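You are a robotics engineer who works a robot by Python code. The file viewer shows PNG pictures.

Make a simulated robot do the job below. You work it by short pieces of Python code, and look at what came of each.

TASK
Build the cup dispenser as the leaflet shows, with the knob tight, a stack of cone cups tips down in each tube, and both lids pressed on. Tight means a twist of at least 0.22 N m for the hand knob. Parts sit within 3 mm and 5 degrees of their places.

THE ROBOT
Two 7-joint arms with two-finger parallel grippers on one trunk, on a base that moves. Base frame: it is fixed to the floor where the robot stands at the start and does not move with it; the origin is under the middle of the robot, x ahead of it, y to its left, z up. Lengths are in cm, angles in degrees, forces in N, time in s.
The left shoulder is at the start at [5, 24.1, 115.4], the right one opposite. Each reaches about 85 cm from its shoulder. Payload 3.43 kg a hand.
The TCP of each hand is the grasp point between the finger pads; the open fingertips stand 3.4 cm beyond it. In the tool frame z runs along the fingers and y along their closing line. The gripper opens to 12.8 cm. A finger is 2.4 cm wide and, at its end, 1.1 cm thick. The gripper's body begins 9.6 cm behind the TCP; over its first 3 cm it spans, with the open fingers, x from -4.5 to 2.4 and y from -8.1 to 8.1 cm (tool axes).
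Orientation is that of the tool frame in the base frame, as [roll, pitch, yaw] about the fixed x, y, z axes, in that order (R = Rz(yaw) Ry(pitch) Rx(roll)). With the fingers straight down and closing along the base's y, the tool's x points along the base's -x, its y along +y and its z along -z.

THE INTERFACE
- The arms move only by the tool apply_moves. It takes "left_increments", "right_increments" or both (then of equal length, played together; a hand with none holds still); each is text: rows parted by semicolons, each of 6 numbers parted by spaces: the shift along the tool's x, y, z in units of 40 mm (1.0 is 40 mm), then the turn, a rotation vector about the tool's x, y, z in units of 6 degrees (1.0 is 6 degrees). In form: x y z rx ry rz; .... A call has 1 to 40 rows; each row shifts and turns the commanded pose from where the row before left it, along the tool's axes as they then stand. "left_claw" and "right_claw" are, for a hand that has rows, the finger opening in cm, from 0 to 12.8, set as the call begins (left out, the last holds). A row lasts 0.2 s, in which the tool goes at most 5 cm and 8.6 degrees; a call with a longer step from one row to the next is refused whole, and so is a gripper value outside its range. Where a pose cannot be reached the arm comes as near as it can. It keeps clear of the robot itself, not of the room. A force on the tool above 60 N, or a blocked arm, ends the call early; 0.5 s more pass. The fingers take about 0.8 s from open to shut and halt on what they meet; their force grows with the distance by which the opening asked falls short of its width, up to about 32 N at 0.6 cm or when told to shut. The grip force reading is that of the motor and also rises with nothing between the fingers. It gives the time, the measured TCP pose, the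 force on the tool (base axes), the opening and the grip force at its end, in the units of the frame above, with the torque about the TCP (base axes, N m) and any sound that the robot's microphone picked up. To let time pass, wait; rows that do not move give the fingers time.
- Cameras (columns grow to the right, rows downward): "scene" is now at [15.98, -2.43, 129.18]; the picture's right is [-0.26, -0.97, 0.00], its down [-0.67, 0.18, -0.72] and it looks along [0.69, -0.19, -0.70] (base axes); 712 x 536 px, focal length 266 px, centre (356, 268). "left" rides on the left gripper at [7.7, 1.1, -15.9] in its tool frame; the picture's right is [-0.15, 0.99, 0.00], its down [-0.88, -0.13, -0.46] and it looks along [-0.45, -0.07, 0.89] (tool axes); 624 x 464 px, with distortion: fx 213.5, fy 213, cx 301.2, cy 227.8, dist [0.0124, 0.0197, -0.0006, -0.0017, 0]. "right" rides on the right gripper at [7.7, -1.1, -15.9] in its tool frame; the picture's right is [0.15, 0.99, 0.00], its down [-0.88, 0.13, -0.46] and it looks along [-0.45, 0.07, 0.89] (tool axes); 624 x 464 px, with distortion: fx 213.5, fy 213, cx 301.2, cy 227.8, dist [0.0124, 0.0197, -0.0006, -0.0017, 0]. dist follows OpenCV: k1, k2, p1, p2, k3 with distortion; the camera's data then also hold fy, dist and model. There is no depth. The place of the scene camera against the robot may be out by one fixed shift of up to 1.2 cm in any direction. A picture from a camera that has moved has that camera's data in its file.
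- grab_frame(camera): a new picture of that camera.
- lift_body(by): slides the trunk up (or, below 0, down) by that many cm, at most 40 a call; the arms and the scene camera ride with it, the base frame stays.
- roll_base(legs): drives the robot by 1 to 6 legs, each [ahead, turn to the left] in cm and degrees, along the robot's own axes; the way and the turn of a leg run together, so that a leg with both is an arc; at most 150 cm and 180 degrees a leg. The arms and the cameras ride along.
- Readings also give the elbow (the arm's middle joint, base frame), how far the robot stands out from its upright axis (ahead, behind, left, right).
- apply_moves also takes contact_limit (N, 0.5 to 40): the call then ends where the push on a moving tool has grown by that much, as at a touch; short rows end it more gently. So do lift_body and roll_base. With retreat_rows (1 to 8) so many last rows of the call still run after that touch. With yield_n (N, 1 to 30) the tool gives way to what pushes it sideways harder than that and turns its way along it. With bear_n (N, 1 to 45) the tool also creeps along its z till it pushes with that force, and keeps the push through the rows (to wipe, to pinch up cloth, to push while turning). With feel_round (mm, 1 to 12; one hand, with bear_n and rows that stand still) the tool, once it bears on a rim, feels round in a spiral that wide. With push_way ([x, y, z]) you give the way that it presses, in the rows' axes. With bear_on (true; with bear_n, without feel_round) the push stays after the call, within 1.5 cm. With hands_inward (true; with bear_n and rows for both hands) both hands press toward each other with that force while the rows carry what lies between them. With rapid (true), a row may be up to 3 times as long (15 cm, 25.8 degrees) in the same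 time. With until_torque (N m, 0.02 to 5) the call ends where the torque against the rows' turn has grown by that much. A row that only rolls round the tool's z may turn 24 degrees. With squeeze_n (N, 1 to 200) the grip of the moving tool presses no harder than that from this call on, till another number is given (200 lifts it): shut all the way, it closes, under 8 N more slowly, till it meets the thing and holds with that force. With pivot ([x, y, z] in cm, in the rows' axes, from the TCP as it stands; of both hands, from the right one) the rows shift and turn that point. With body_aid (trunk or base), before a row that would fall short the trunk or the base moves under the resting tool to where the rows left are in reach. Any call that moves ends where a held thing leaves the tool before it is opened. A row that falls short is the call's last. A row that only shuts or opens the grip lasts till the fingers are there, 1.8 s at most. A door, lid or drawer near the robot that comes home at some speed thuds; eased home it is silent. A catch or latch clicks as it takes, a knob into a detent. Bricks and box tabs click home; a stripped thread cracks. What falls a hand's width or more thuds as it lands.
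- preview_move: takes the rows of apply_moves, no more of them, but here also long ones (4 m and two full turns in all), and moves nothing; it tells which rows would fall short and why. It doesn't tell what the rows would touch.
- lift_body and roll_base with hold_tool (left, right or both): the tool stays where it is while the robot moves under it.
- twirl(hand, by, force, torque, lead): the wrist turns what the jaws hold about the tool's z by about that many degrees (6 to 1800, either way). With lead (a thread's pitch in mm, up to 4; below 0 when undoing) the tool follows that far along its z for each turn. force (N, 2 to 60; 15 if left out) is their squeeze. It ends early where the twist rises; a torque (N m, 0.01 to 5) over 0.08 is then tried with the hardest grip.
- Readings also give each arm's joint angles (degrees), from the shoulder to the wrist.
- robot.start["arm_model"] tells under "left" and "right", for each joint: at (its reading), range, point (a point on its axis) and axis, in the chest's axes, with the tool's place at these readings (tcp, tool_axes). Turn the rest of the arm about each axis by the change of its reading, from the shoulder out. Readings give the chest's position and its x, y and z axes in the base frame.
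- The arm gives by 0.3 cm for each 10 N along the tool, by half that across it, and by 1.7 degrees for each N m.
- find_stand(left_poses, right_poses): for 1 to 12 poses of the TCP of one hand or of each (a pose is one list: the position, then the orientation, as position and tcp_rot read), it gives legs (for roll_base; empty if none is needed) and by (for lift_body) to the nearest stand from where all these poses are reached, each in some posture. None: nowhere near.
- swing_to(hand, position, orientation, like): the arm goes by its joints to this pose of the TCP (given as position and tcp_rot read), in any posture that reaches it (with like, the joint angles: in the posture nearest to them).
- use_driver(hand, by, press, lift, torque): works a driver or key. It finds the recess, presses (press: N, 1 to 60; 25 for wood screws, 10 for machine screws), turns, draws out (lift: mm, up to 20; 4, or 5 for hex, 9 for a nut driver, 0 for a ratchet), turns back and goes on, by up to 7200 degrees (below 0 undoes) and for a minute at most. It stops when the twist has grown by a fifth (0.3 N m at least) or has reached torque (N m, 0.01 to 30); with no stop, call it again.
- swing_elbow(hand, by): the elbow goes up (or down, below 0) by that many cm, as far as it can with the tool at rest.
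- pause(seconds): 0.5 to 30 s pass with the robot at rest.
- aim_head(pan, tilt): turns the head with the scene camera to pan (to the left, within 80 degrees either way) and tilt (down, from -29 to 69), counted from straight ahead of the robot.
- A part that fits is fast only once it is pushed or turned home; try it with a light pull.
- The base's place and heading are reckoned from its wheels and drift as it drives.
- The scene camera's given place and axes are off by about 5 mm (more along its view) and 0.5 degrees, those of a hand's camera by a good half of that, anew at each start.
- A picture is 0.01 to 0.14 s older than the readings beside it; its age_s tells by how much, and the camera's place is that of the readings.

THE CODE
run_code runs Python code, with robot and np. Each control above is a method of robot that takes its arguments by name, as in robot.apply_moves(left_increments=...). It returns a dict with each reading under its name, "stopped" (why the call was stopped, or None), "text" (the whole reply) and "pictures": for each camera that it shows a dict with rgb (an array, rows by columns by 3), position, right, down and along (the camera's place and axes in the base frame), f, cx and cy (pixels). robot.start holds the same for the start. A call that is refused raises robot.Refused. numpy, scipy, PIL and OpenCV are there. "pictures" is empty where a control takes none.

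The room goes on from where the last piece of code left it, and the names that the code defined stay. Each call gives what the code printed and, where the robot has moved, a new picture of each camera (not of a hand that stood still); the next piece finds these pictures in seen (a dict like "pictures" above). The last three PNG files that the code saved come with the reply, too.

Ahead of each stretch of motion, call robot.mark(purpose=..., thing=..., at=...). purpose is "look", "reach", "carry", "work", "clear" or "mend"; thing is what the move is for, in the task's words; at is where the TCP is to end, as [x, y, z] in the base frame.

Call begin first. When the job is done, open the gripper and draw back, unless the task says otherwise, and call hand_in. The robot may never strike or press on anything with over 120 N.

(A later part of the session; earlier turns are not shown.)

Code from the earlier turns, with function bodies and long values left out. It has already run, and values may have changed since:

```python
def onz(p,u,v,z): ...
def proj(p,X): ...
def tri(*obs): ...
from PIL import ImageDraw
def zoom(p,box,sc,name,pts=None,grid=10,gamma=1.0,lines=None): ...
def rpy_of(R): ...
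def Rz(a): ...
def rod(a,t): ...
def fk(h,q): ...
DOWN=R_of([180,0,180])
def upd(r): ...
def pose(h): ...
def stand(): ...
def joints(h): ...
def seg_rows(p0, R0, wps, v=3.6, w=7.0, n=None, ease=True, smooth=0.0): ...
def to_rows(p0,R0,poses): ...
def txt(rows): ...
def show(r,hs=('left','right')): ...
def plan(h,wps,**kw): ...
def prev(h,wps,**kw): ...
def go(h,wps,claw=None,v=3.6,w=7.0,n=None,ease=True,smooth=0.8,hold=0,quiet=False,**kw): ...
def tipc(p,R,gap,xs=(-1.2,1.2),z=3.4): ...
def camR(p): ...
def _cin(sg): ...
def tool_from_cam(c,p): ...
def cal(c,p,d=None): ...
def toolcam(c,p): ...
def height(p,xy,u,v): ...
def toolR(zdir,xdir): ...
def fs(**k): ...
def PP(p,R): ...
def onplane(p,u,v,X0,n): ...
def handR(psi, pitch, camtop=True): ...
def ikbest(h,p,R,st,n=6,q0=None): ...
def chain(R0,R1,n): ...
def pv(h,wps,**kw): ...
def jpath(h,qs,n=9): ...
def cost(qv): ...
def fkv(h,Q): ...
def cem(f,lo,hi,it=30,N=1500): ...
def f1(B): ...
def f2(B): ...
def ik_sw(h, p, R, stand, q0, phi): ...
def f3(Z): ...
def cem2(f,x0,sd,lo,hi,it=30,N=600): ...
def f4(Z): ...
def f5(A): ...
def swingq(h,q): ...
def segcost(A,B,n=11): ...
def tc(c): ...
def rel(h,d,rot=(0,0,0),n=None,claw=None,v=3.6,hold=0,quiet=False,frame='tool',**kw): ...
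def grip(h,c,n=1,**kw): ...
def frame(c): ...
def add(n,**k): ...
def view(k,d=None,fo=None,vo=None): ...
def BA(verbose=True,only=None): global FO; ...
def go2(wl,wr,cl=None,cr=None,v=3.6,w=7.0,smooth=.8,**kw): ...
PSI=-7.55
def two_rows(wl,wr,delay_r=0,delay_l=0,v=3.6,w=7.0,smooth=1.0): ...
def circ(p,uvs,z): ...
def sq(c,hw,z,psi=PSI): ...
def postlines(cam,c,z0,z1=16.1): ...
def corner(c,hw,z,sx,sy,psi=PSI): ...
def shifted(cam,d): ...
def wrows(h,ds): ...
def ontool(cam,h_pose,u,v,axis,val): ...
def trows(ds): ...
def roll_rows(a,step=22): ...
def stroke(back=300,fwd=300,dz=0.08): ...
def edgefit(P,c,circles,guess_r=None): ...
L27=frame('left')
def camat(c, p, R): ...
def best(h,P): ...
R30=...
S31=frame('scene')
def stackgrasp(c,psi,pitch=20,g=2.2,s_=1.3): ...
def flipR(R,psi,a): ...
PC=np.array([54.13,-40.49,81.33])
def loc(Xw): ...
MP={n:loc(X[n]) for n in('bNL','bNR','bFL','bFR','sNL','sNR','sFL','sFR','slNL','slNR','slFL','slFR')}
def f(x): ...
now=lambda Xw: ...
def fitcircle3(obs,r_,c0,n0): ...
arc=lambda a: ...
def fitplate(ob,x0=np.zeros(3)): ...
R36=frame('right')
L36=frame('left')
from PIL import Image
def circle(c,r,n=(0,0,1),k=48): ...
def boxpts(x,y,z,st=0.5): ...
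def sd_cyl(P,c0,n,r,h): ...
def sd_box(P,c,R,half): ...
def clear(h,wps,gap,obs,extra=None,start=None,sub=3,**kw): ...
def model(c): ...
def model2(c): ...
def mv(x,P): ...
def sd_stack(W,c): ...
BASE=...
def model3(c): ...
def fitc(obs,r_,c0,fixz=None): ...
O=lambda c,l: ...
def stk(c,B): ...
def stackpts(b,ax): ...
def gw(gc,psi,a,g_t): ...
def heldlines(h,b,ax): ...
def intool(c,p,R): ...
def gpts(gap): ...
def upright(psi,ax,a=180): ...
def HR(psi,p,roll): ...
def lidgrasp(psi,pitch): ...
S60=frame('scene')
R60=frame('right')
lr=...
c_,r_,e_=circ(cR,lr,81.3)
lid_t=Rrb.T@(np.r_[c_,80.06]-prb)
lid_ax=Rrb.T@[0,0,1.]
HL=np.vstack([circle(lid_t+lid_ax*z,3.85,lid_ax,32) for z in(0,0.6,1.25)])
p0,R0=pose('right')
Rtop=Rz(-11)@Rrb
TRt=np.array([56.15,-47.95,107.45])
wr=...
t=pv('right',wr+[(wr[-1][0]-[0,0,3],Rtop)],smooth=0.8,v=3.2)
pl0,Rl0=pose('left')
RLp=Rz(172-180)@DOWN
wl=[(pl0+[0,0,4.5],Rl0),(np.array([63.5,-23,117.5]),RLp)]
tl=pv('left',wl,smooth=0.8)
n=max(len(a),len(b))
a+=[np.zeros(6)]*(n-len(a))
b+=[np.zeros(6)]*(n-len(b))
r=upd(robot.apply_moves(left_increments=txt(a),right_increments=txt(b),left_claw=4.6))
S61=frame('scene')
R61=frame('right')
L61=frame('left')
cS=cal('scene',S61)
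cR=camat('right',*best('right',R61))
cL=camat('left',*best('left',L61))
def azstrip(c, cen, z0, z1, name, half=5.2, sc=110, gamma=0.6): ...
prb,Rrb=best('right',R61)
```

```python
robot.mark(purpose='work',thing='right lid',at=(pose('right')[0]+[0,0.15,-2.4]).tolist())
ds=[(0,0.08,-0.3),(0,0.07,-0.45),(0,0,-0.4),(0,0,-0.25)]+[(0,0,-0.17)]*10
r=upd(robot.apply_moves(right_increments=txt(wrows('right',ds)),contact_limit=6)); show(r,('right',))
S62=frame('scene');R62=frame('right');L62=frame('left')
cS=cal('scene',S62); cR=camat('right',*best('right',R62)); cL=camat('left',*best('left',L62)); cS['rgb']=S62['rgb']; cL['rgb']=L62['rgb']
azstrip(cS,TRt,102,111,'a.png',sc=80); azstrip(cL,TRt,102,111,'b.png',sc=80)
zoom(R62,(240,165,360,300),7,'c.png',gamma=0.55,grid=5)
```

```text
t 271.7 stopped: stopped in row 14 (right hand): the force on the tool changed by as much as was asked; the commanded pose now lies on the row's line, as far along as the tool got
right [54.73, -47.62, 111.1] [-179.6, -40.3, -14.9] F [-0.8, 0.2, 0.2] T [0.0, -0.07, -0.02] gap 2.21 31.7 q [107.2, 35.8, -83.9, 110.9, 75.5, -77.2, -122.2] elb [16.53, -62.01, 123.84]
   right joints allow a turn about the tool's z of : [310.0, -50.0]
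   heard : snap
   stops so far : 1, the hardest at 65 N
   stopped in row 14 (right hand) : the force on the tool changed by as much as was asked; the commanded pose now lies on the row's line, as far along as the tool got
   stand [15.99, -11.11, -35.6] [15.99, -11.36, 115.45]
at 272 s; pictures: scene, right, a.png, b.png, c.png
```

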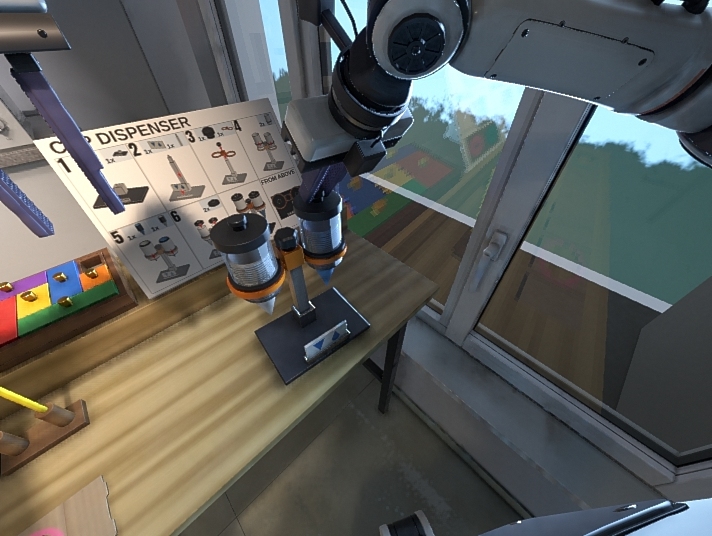

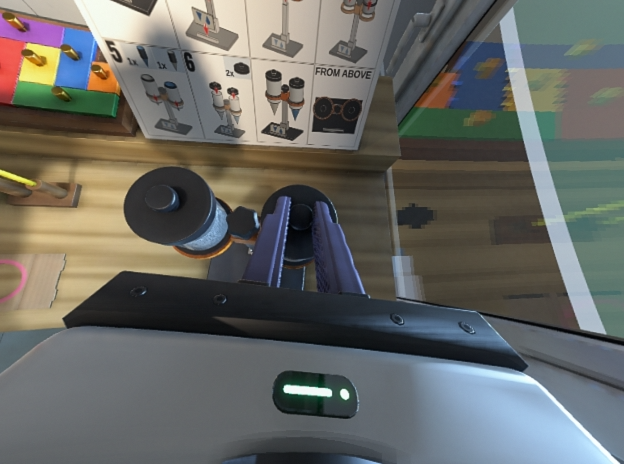

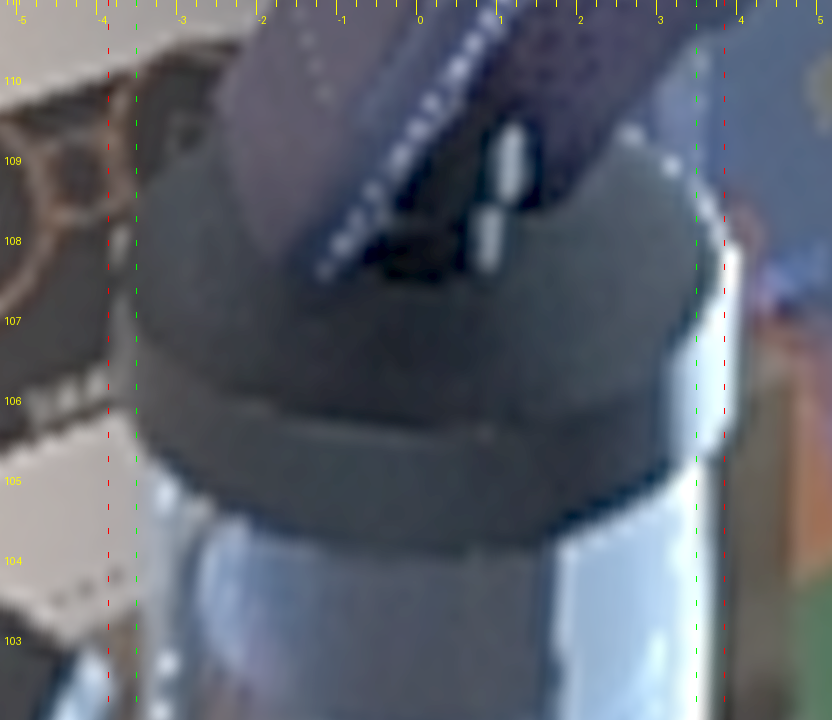

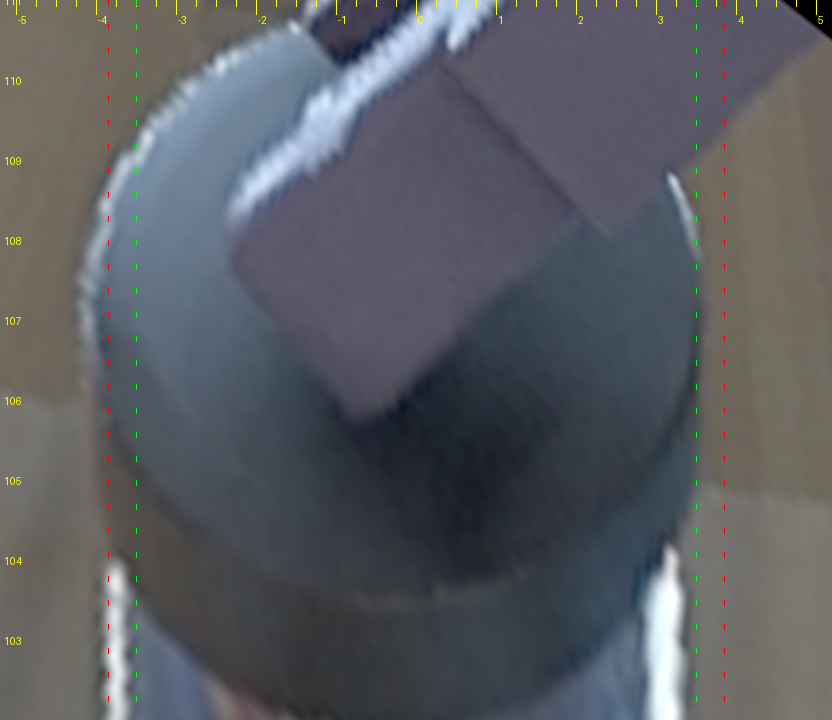

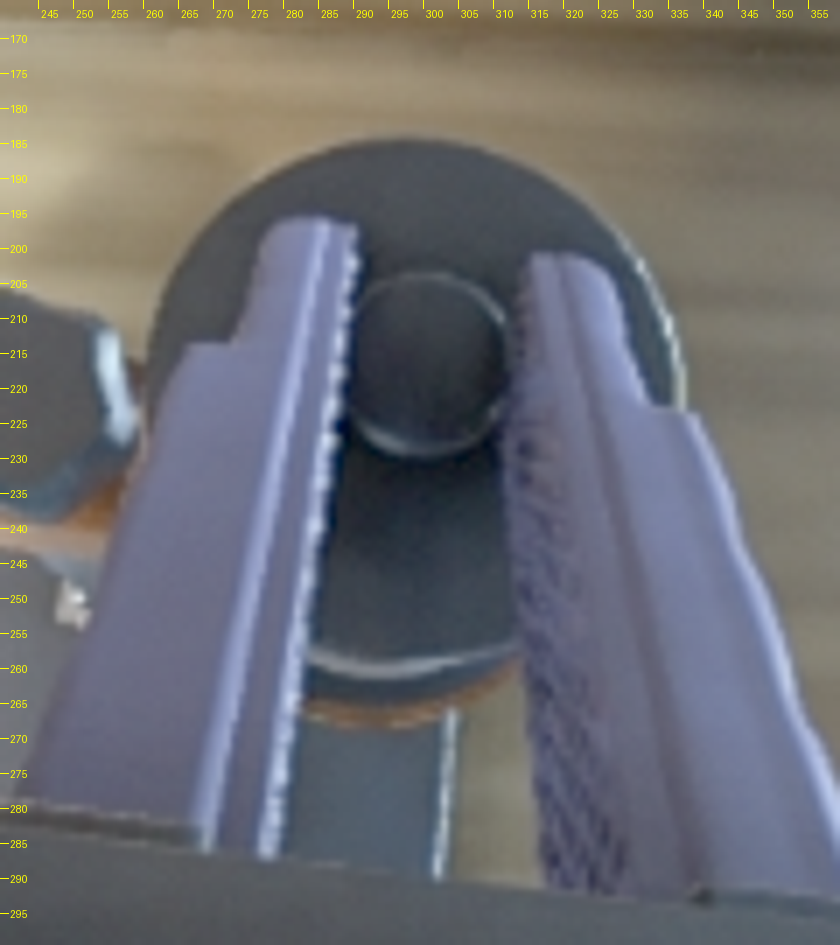

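```python
robot.mark(purpose='work',thing='right lid',at=pose('right')[0].tolist())
r=upd(robot.apply_moves(right_increments=txt(wrows('right',[(0,0,-0.14)]*4+[(0,0,0)]*2)),contact_limit=14)); show(r,('right',))
S63=frame('scene'); stopped=r['stopped']
up=0.95 if stopped is None else 0.5
r=upd(robot.apply_moves(right_increments=txt(wrows('right',[(0,0,up/3)]*3+[(0,0,0)]*3)))); show(r,('right',))
S64=frame('scene')
zoom(S63,(195,170,365,330),6,'a.png',gamma=0.6); zoom(S64,(195,170,365,330),6,'b.png',gamma=0.6)
```

```text
t 273.1 stopped: None
right [54.72, -47.6, 111.08] [-179.7, -40.7, -14.8] F [-1.5, -1.8, 10.2] T [-0.04, -0.03, 0.0] gap 2.21 31.9 q [107.0, 35.9, -83.9, 111.3, 74.8, -77.0, -121.9] elb [16.73, -61.71, 123.2]
   left_mean force : [-0.35, -0.12, 0.23]
   right_mean force : [-0.76, -1.96, 9.27]
   right joints allow a turn about the tool's z of : [310.0, -50.0]
   stops so far : 1, the hardest at 65 N
   stand [15.99, -11.12, -35.6] [15.93, -11.34, 115.47]
t 274.4 stopped: None
right [54.82, -47.3, 111.5] [-179.6, -40.0, -14.9] F [-0.3, -0.6, -1.9] T [-0.02, 0.03, 0.02] gap 2.21 32.4 q [107.4, 35.4, -83.5, 110.5, 76.0, -77.7, -122.4] elb [16.96, -61.72, 123.6]
   left_mean force : [-0.19, 0.2, -0.25]
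   right_mean force : [0.29, -0.42, -1.66]
   right joints allow a turn about the tool's z of : [310.0, -50.0]
   stops so far : 1, the hardest at 65 N
   stand [15.99, -11.12, -35.6] [16.0, -11.37, 115.46]
at 274 s; pictures: scene, right, a.png, b.png
```

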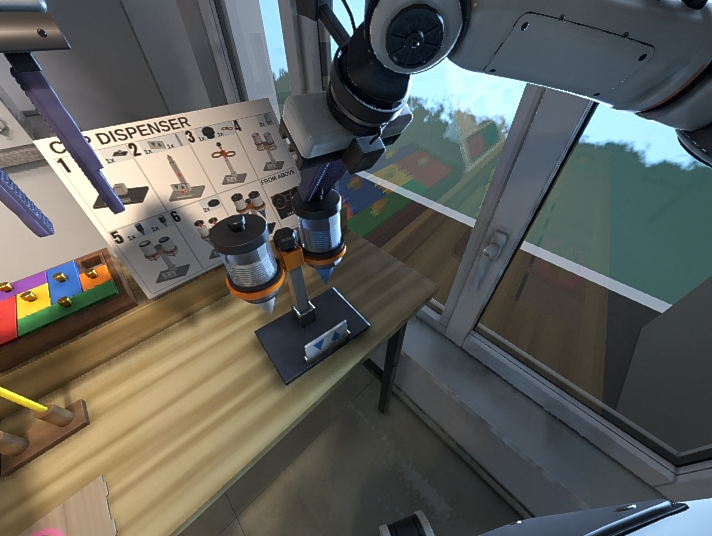

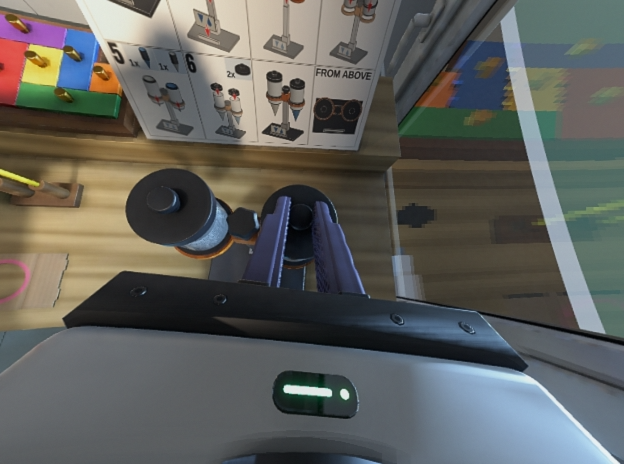

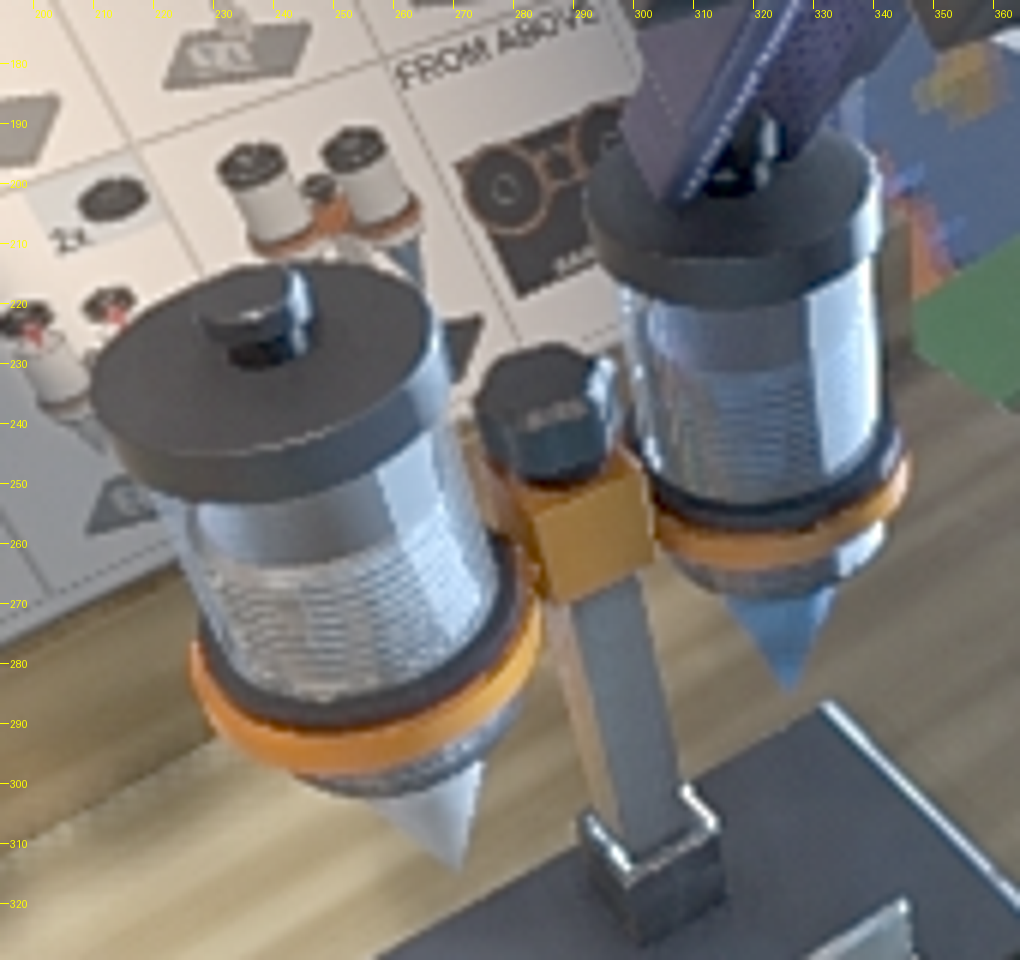

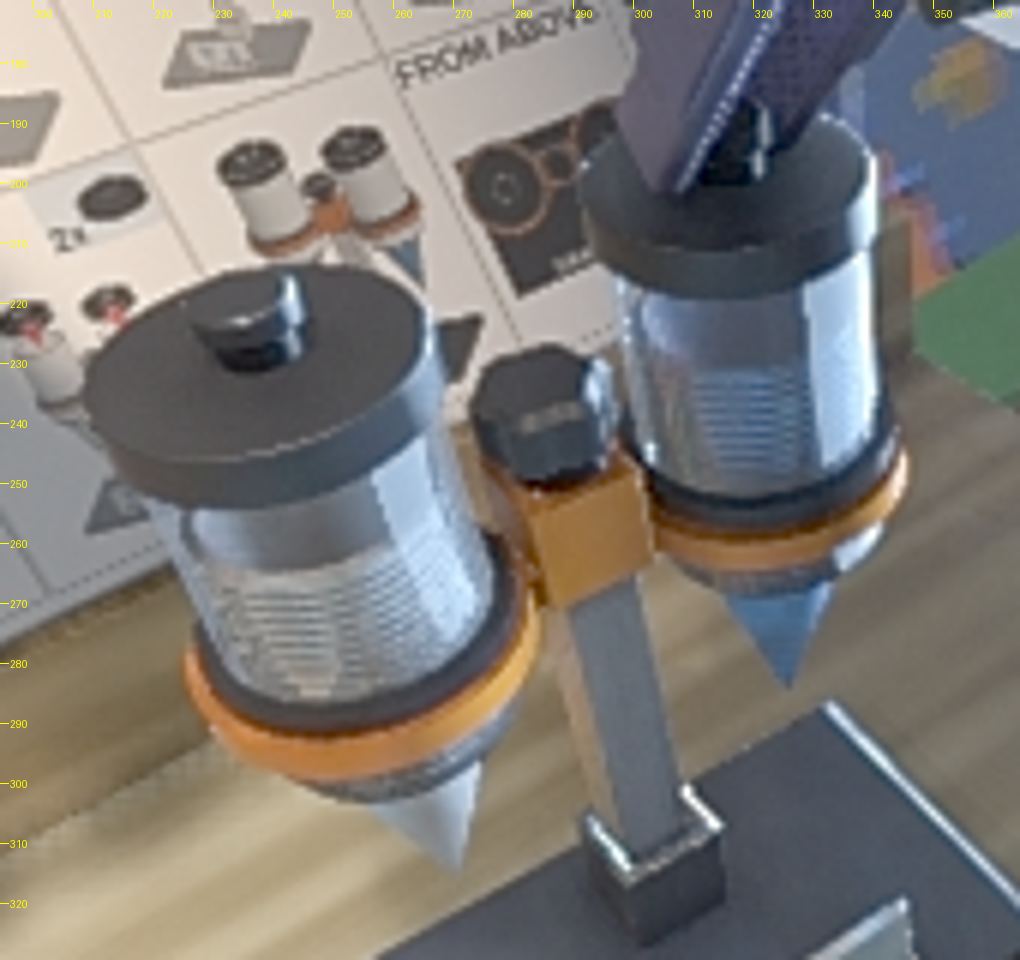

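```python
robot.mark(purpose='work',thing='right lid',at=(pose('right')[0]-[0,0,0.4]).tolist())
r=upd(robot.apply_moves(right_increments=txt(wrows('right',[(0,-0.04,-0.2),(0,-0.03,-0.2),(0,0,-0.14)]+[(0,0,0)]*2)))); show(r,('right',))
p0,R0=pose('right')
BASE['lidRon']=lambda W:np.minimum(sd_cyl(W,np.r_[p0[:2]+(R0@lid_t)[:2],106.2],(0,0,1),3.85,1.25),sd_cyl(W,np.r_[p0[:2]+(R0@lid_t)[:2],106.2],(0,0,1),1.25,2.95))
wr=[(p0+[-1.2,0.3,3.6],R0),(np.array([49.0,-53.5,117.0]),R0),(np.array([46.5,-58.0,116.0]),R0)]
print(clear('right',wr,5.0,BASE,smooth=0.6,v=3.0)); t=pv('right',wr,smooth=0.6,v=3.0); print(t)
assert 'every row' in t[1] and 0<r['right_mean force'][2]+0.6
robot.mark(purpose='clear',thing='right lid',at=wr[-1][0].tolist())
b=[np.zeros(6)]*4+plan('right',wr,smooth=0.6,v=3.0)
r=upd(robot.apply_moves(right_increments=txt(b),right_claw=5.0)); show(r)
S65=frame('scene');R65=frame('right');L65=frame('left')
zoom(S65,(190,170,390,400),5,'a.png',gamma=0.65)
zoom(R65,(40,100,330,290),4.5,'b.png',gamma=0.65)
zoom(L65,(20,80,280,230),5,'c.png',gamma=0.65)
```

```text
t 275.5 stopped: None
right [54.86, -47.56, 111.19] [-179.9, -40.2, -14.9] F [-0.2, -0.3, 2.8] T [-0.05, 0.03, -0.01] gap 2.21 32.1 q [107.1, 35.5, -83.8, 110.6, 75.4, -77.3, -122.3] elb [16.99, -62.0, 123.66]
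   left_mean force : [0.23, 0.13, 0.21]
   right_mean force : [-0.76, -0.33, 1.32]
   right joints allow a turn about the tool's z of : [310.0, -50.0]
   stops so far : 1, the hardest at 65 N
   stand [15.99, -11.12, -35.6] [15.97, -11.36, 115.47]
(8, [((0.36, 1), ('f+', 'lidRon')), ((0.37, 1), ('f-', 'lidRon')), ((0.41, 1), ('f+', 'tubeR')), ((0.42, 1), ('f-', 'tubeR'))])
(8, 'every row is in reach')
t 278.8 stopped: None
left [63.46, -23.13, 117.45] [179.7, -0.3, 172.2] F [-0.4, 0.3, -0.1] T [0.0, -0.04, 0.0] gap 4.62 0.1 q [126.9, 33.4, -97.2, 83.2, -60.3, 106.9, -100.2] elb [60.79, 5.15, 131.43]
right [46.37, -58.02, 115.82] [-179.9, -40.3, -14.8] F [0.0, 0.2, -0.1] T [-0.02, 0.03, -0.01] gap 5.0 0.0 q [108.6, 56.5, -77.1, 112.2, 86.6, -79.8, -142.4] elb [6.35, -63.97, 122.05]
   right joints allow a turn about the tool's z of : [310.0, -30.0]
   stops so far : 1, the hardest at 65 N
   stand [15.99, -11.12, -35.6] [15.93, -11.49, 115.61]
at 279 s; pictures: scene, right, a.png, b.png, c.png
```

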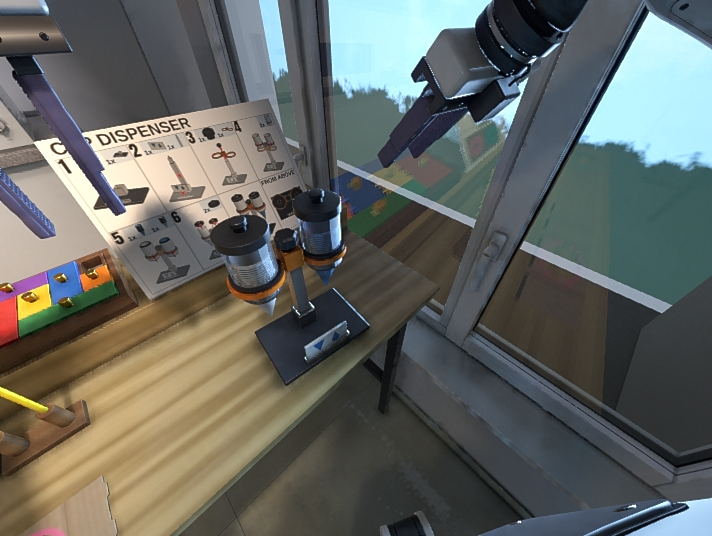

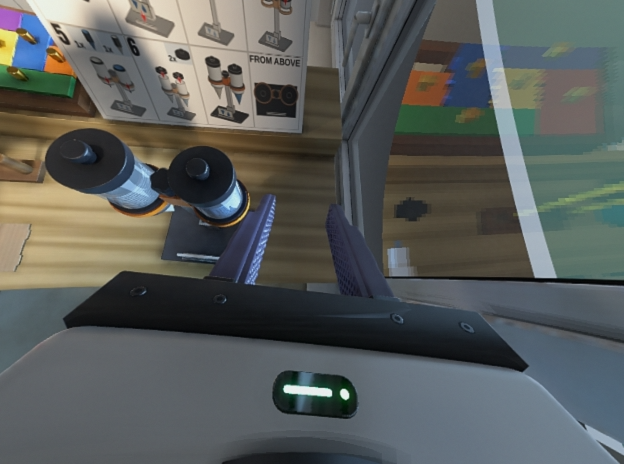

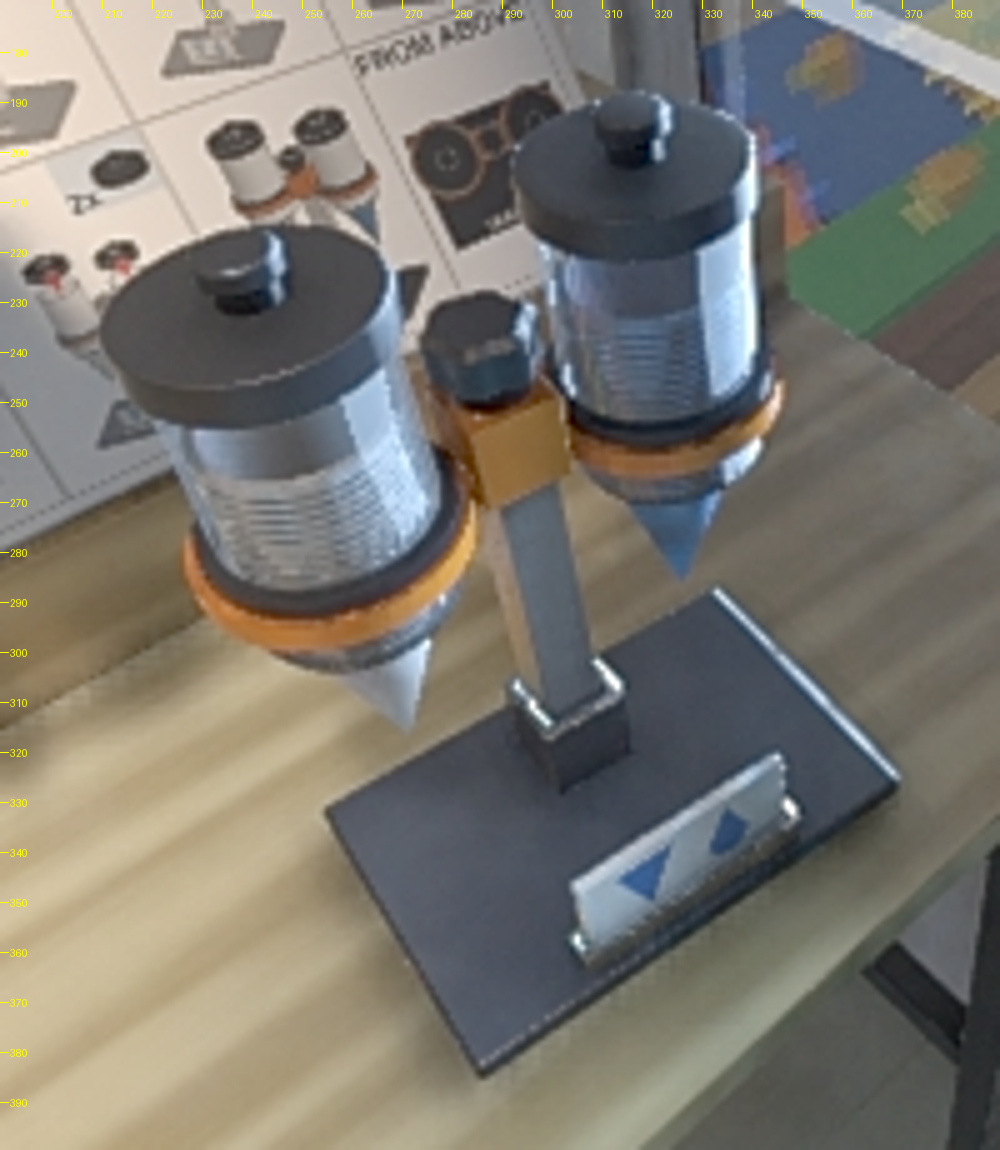

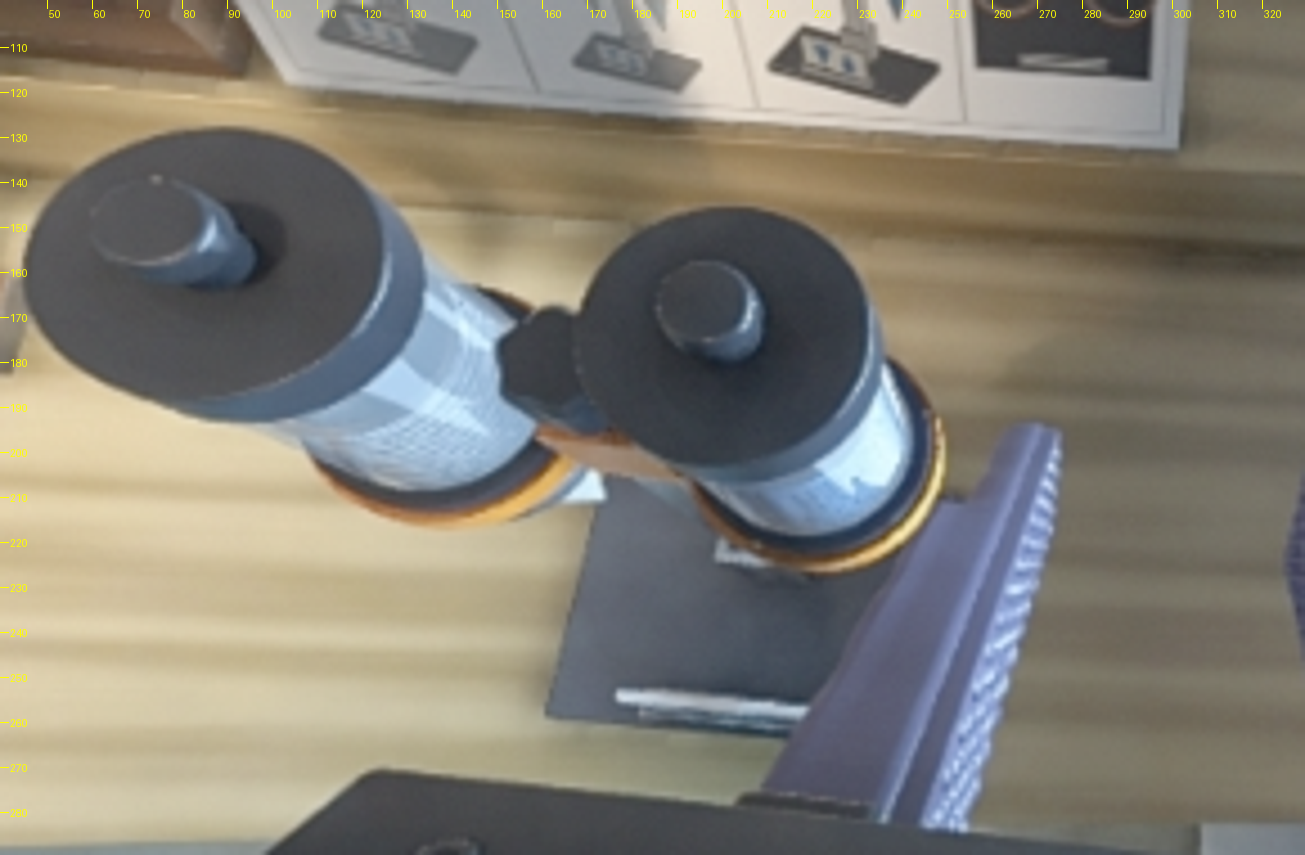

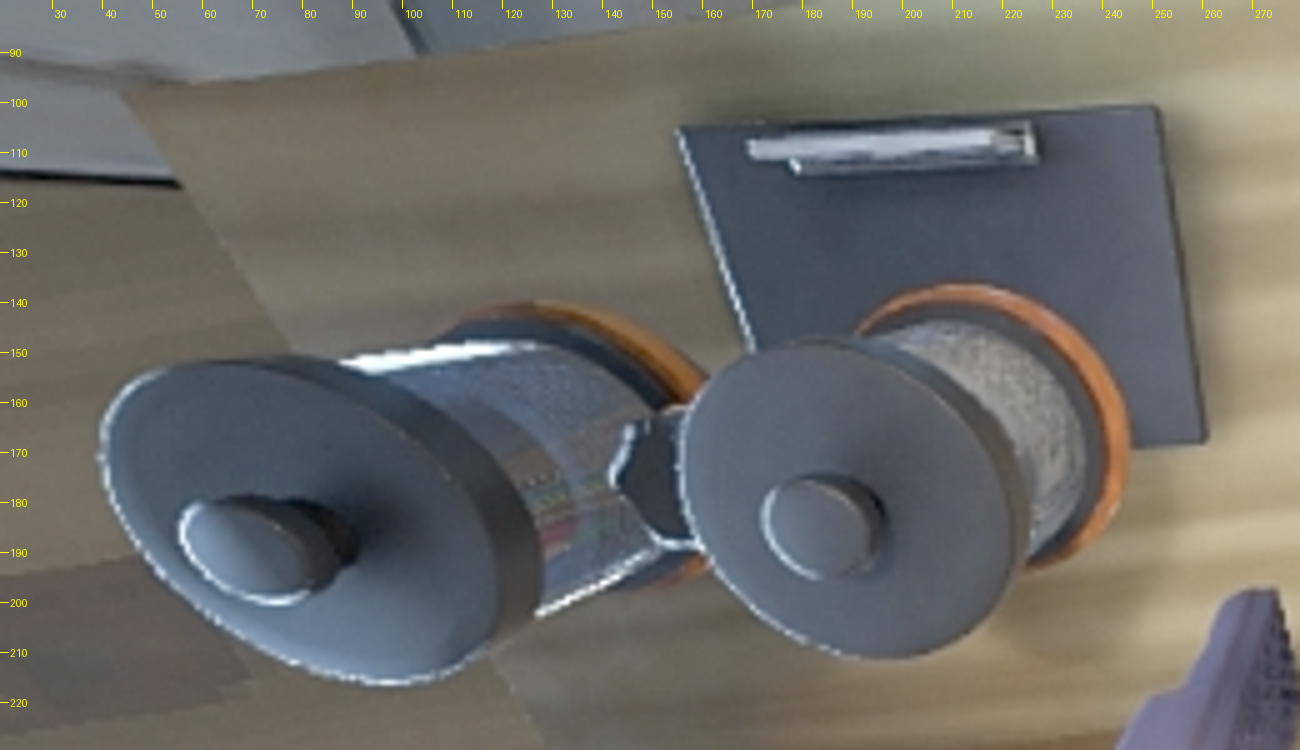

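```python
cS=cal('scene',S65); cR=camat('right',*best('right',R65)); cL=camat('left',*best('left',L65))
obS=[(cS,'bFL',(254.7,331.3)),(cS,'bNL',(286,383)),(cS,'bNR',(369.3,325)),(cS,'bFR',(332.3,287))]
obL=[(cL,'bNR',(155,105)),(cL,'bNL',(251,100.7)),(cL,'bFL',(261,167.7))]
for nm,ob in(('scene',obS),('left',obL),('both',obS+obL)):
    x,e=fitplate(ob); print(nm,(PC[:2]+x[:2]).round(2),round(PSI+x[2],2),e)
x,_=fitplate(obS+obL); Pc=PC+[x[0],x[1],0]; Rp=Rz(PSI+x[2])
lL_L=[(155.5,172),(158,160),(166,151),(178,147),(192,148.5),(205,155.5),(216,168),(221.5,183),(219,199),(210,208),(197,211.3),(183,208.5),(170,200.5),(160,188)]
lL_R=[(45,162),(49,147),(60,137),(75,130),(90,127.8),(105,130),(117,138),(124,150),(123.5,164),(117,175),(105,184),(90,188.3),(73,188),(58,182),(49,173)]
lL_S=[(209.5,235),(213,242),(222,246),(234,246),(246,243),(257,237),(264.5,230),(266.5,223),(262,217),(252,214.7),(226,218.5),(216,225)]
lR_L=[(39.3,171),(42,160),(52,153),(66,152.3),(82,157),(98,167),(111,179),(118,192),(118,205),(110,213.5),(97,216.3),(82,213),(66,205),(52,194),(43,182)]
lR_R=[(167.3,176),(170,163),(178,152.5),(190,147),(203,145.5),(215,148.5),(226,157),(232,170),(230.5,183),(223,194),(211,201),(198,203),(184,199.5),(173,190)]
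lR_S=[(292.3,203),(295,208.5),(303,213),(315,214.3),(327,212),(336,207),(340.3,200),(338,194.5),(329,190.3),(304,192),(296,196.5)]
res={}
for nm,ob,c0 in(('left lid',O(cL,lL_L)+O(cR,lL_R)+O(cS,lL_S),[59.2,-35.8,107.6]),('right lid',O(cL,lR_L)+O(cR,lR_R)+O(cS,lR_S),[56.2,-47.9,107.6])):
    c,n,e=fitcircle3(ob,3.78,c0,[0,0,1]); res[nm]=c; print(nm,c.round(2),'tilt',np.degrees(np.arccos(n[2])).round(1),e,'in plate frame',(Rp.T@(c-Pc)).round(2))
d=res['left lid']-res['right lid']; print('spacing',np.linalg.norm(d).round(2),'heading',(np.degrees(np.arctan2(d[1],d[0]))-90).round(2),'mid in plate',(Rp.T@((res['left lid']+res['right lid'])/2-Pc)).round(2))
for nm,a,b,c in(('left lid',lL_L,lL_R,lL_S),('right lid',lR_L,lR_R,lR_S)):
    print(nm,[circ(cc,l,107.6) for cc,l in((cL,a),(cR,b),(cS,c))])
zoom(S65,(265,220,325,335),10,'a.png',gamma=0.6); zoom(S31,(265,220,325,335),10,'b.png',gamma=0.6)
zoom(S65,(285,305,375,390),11,'c.png',gamma=0.7)
```

```text
scene [ 54.78 -41.41] -12.71 [0.1 0.1 0.3 0.1 0.3 0.4 0.2 0.1]
left [ 54.99 -41.19] -12.88 [0.1 0.  0.1 0.2 0.  0.3]
both [ 54.9  -41.32] -12.92 [0.8 0.1 1.3 0.  0.4 0.2 0.2 0.1 0.9 0.3 0.7 0.5 0.7 0.1]
left lid [ 59.25 -35.94 107.76] tilt 1.0 0.27 in plate frame [ 3.04  6.22 26.43]
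right lid [ 56.37 -48.   107.71] tilt 0.5 0.26 in plate frame [ 2.93 -6.18 26.38]
spacing 12.39 heading -13.42 mid in plate [ 2.98  0.02 26.4 ]
left lid [(array([ 59.21, -35.84]), 3.84, 0.07), (array([ 59.29, -35.91]), 3.8, 0.11), (array([ 59.61, -36.16]), 3.74, 0.16)]
right lid [(array([ 56.46, -48.05]), 3.76, 0.15), (array([ 56.38, -47.89]), 3.78, 0.11), (array([ 56.46, -48.29]), 3.81, 0.11)]
at 279 s; pictures: a.png, b.png, c.png
```

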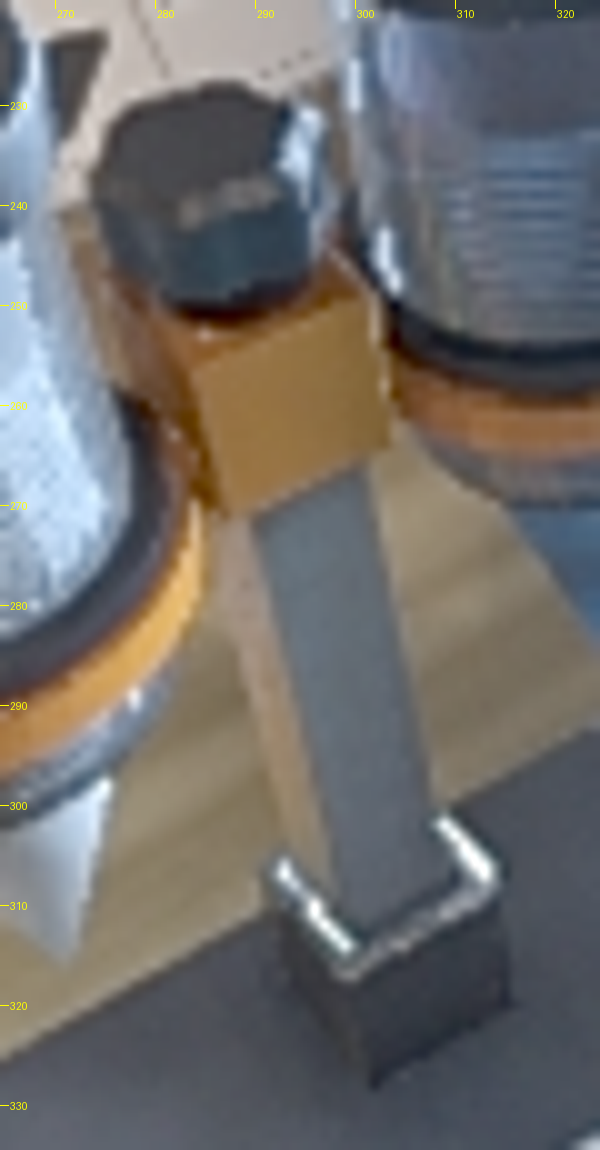

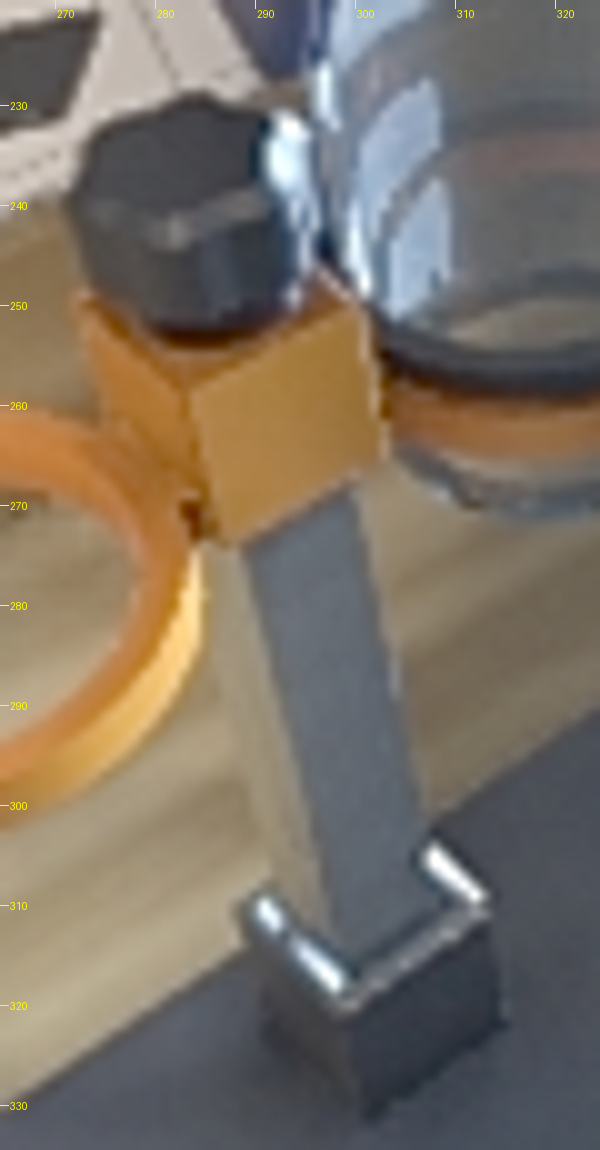

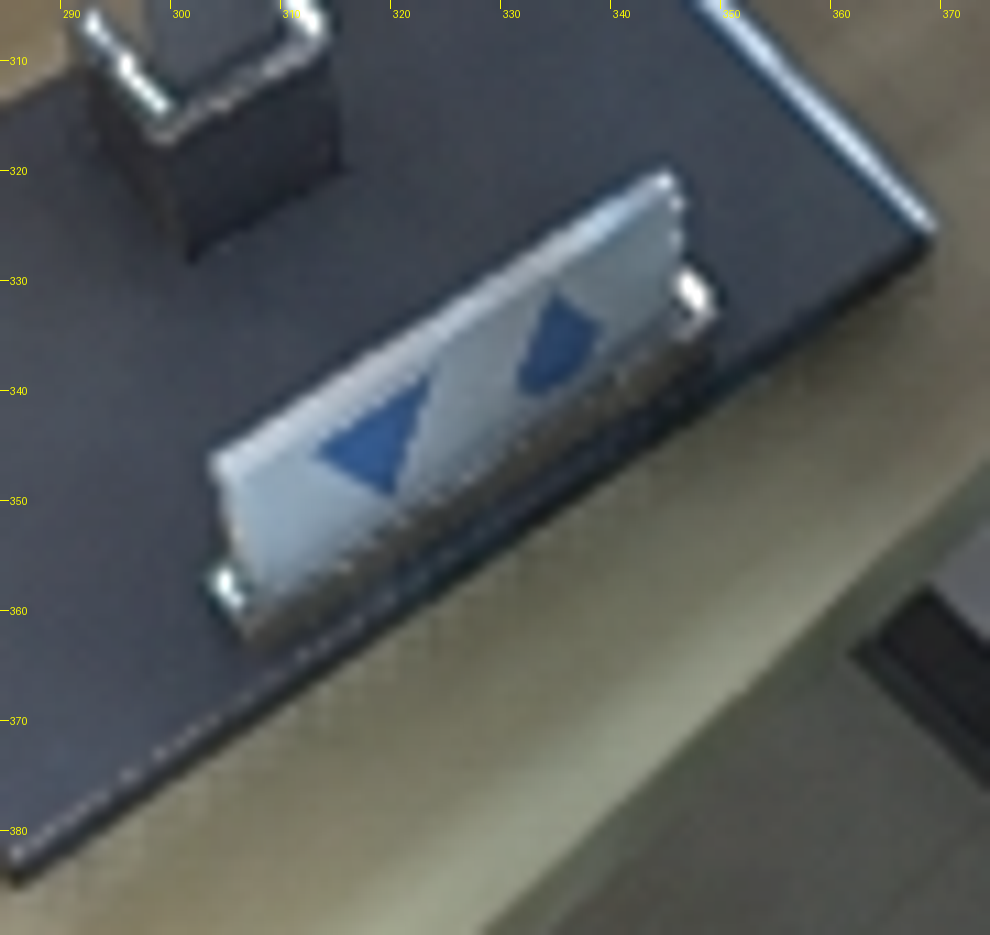

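```python
import cv2
def rect(c,pic,cen,z,psi,half=3.2,sc=70,gamma=0.6):
    s=np.arange(-half,half,1/sc); A_,B_=np.meshgrid(-s,-s,indexing='ij')
    X=np.c_[A_.ravel(),B_.ravel(),np.zeros(A_.size)]@Rz(psi).T+np.r_[cen,z]; uv=proj(c,X).astype(np.float32)
    im=cv2.remap(np.asarray(pic['rgb']).astype(np.uint8),uv[:,0].reshape(A_.shape),uv[:,1].reshape(A_.shape),cv2.INTER_CUBIC)
    return (255*(im/255.)**gamma).astype(np.uint8)
hc=lambda h,P:camat(h,*tool_from_cam(h,P))
pre=[rect(hc('left',L27),L27,[57.1,-40.9],103.9,-7.55),rect(hc('right',R30),R30,[57.1,-40.9],103.9,-7.55),rect(cal('scene',S31),S31,[57.1,-40.9],103.9,-7.55)]
now=[rect(hc('left',L36),L36,[57.8,-42.2],103.9,-13),rect(hc('right',R36),R36,[57.8,-42.2],103.9,-13),rect(cal('scene',S65),S65,[57.8,-42.0],103.9,-13)]
Image.fromarray(np.vstack([np.hstack(pre),np.hstack(now)])).save('a.png')
for nm,ob in(('sign top left',[(cS,304.3,346.7),(cL,218,107.5),(cR,176.3,254)]),('sign top right',[(cS,345,320.7),(cL,169.5,109)])):
    X,e=tri(*ob); print(nm,(Rp.T@(X-Pc)).round(2),e)
print('slot', MP['slNL'],MP['slFR'])
for nm,uv in(('L',(304.3,346.7)),('R',(345,320.7))): print(nm,(Rp.T@(onz(cS,*uv,86.5)-np.r_[54.78,-41.41,81.33])).round(2))
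print('before, right',(Rz(PSI).T@(onz(cal('scene',S31),345.8,320.7,86.5)-PC)).round(2))
Image.fromarray(S65['rgb']).resize((1424,1072),Image.LANCZOS).save('s.png')
Image.fromarray(L65['rgb']).resize((1248,928),Image.LANCZOS).save('l.png')
```

```text
sign top left [-5.7   4.52  5.09] [0.15, 0.12, 0.08]
sign top right [-5.74 -4.6   4.91] [0.06, 0.06]
slot [-6.48  4.91  1.46] [-5.08 -5.03  1.46]
L [-5.68  4.5   5.17]
R [-5.76 -4.45  5.17]
before, right [-5.81 -4.57  5.17]
at 279 s; pictures: a.png, s.png, l.png
```

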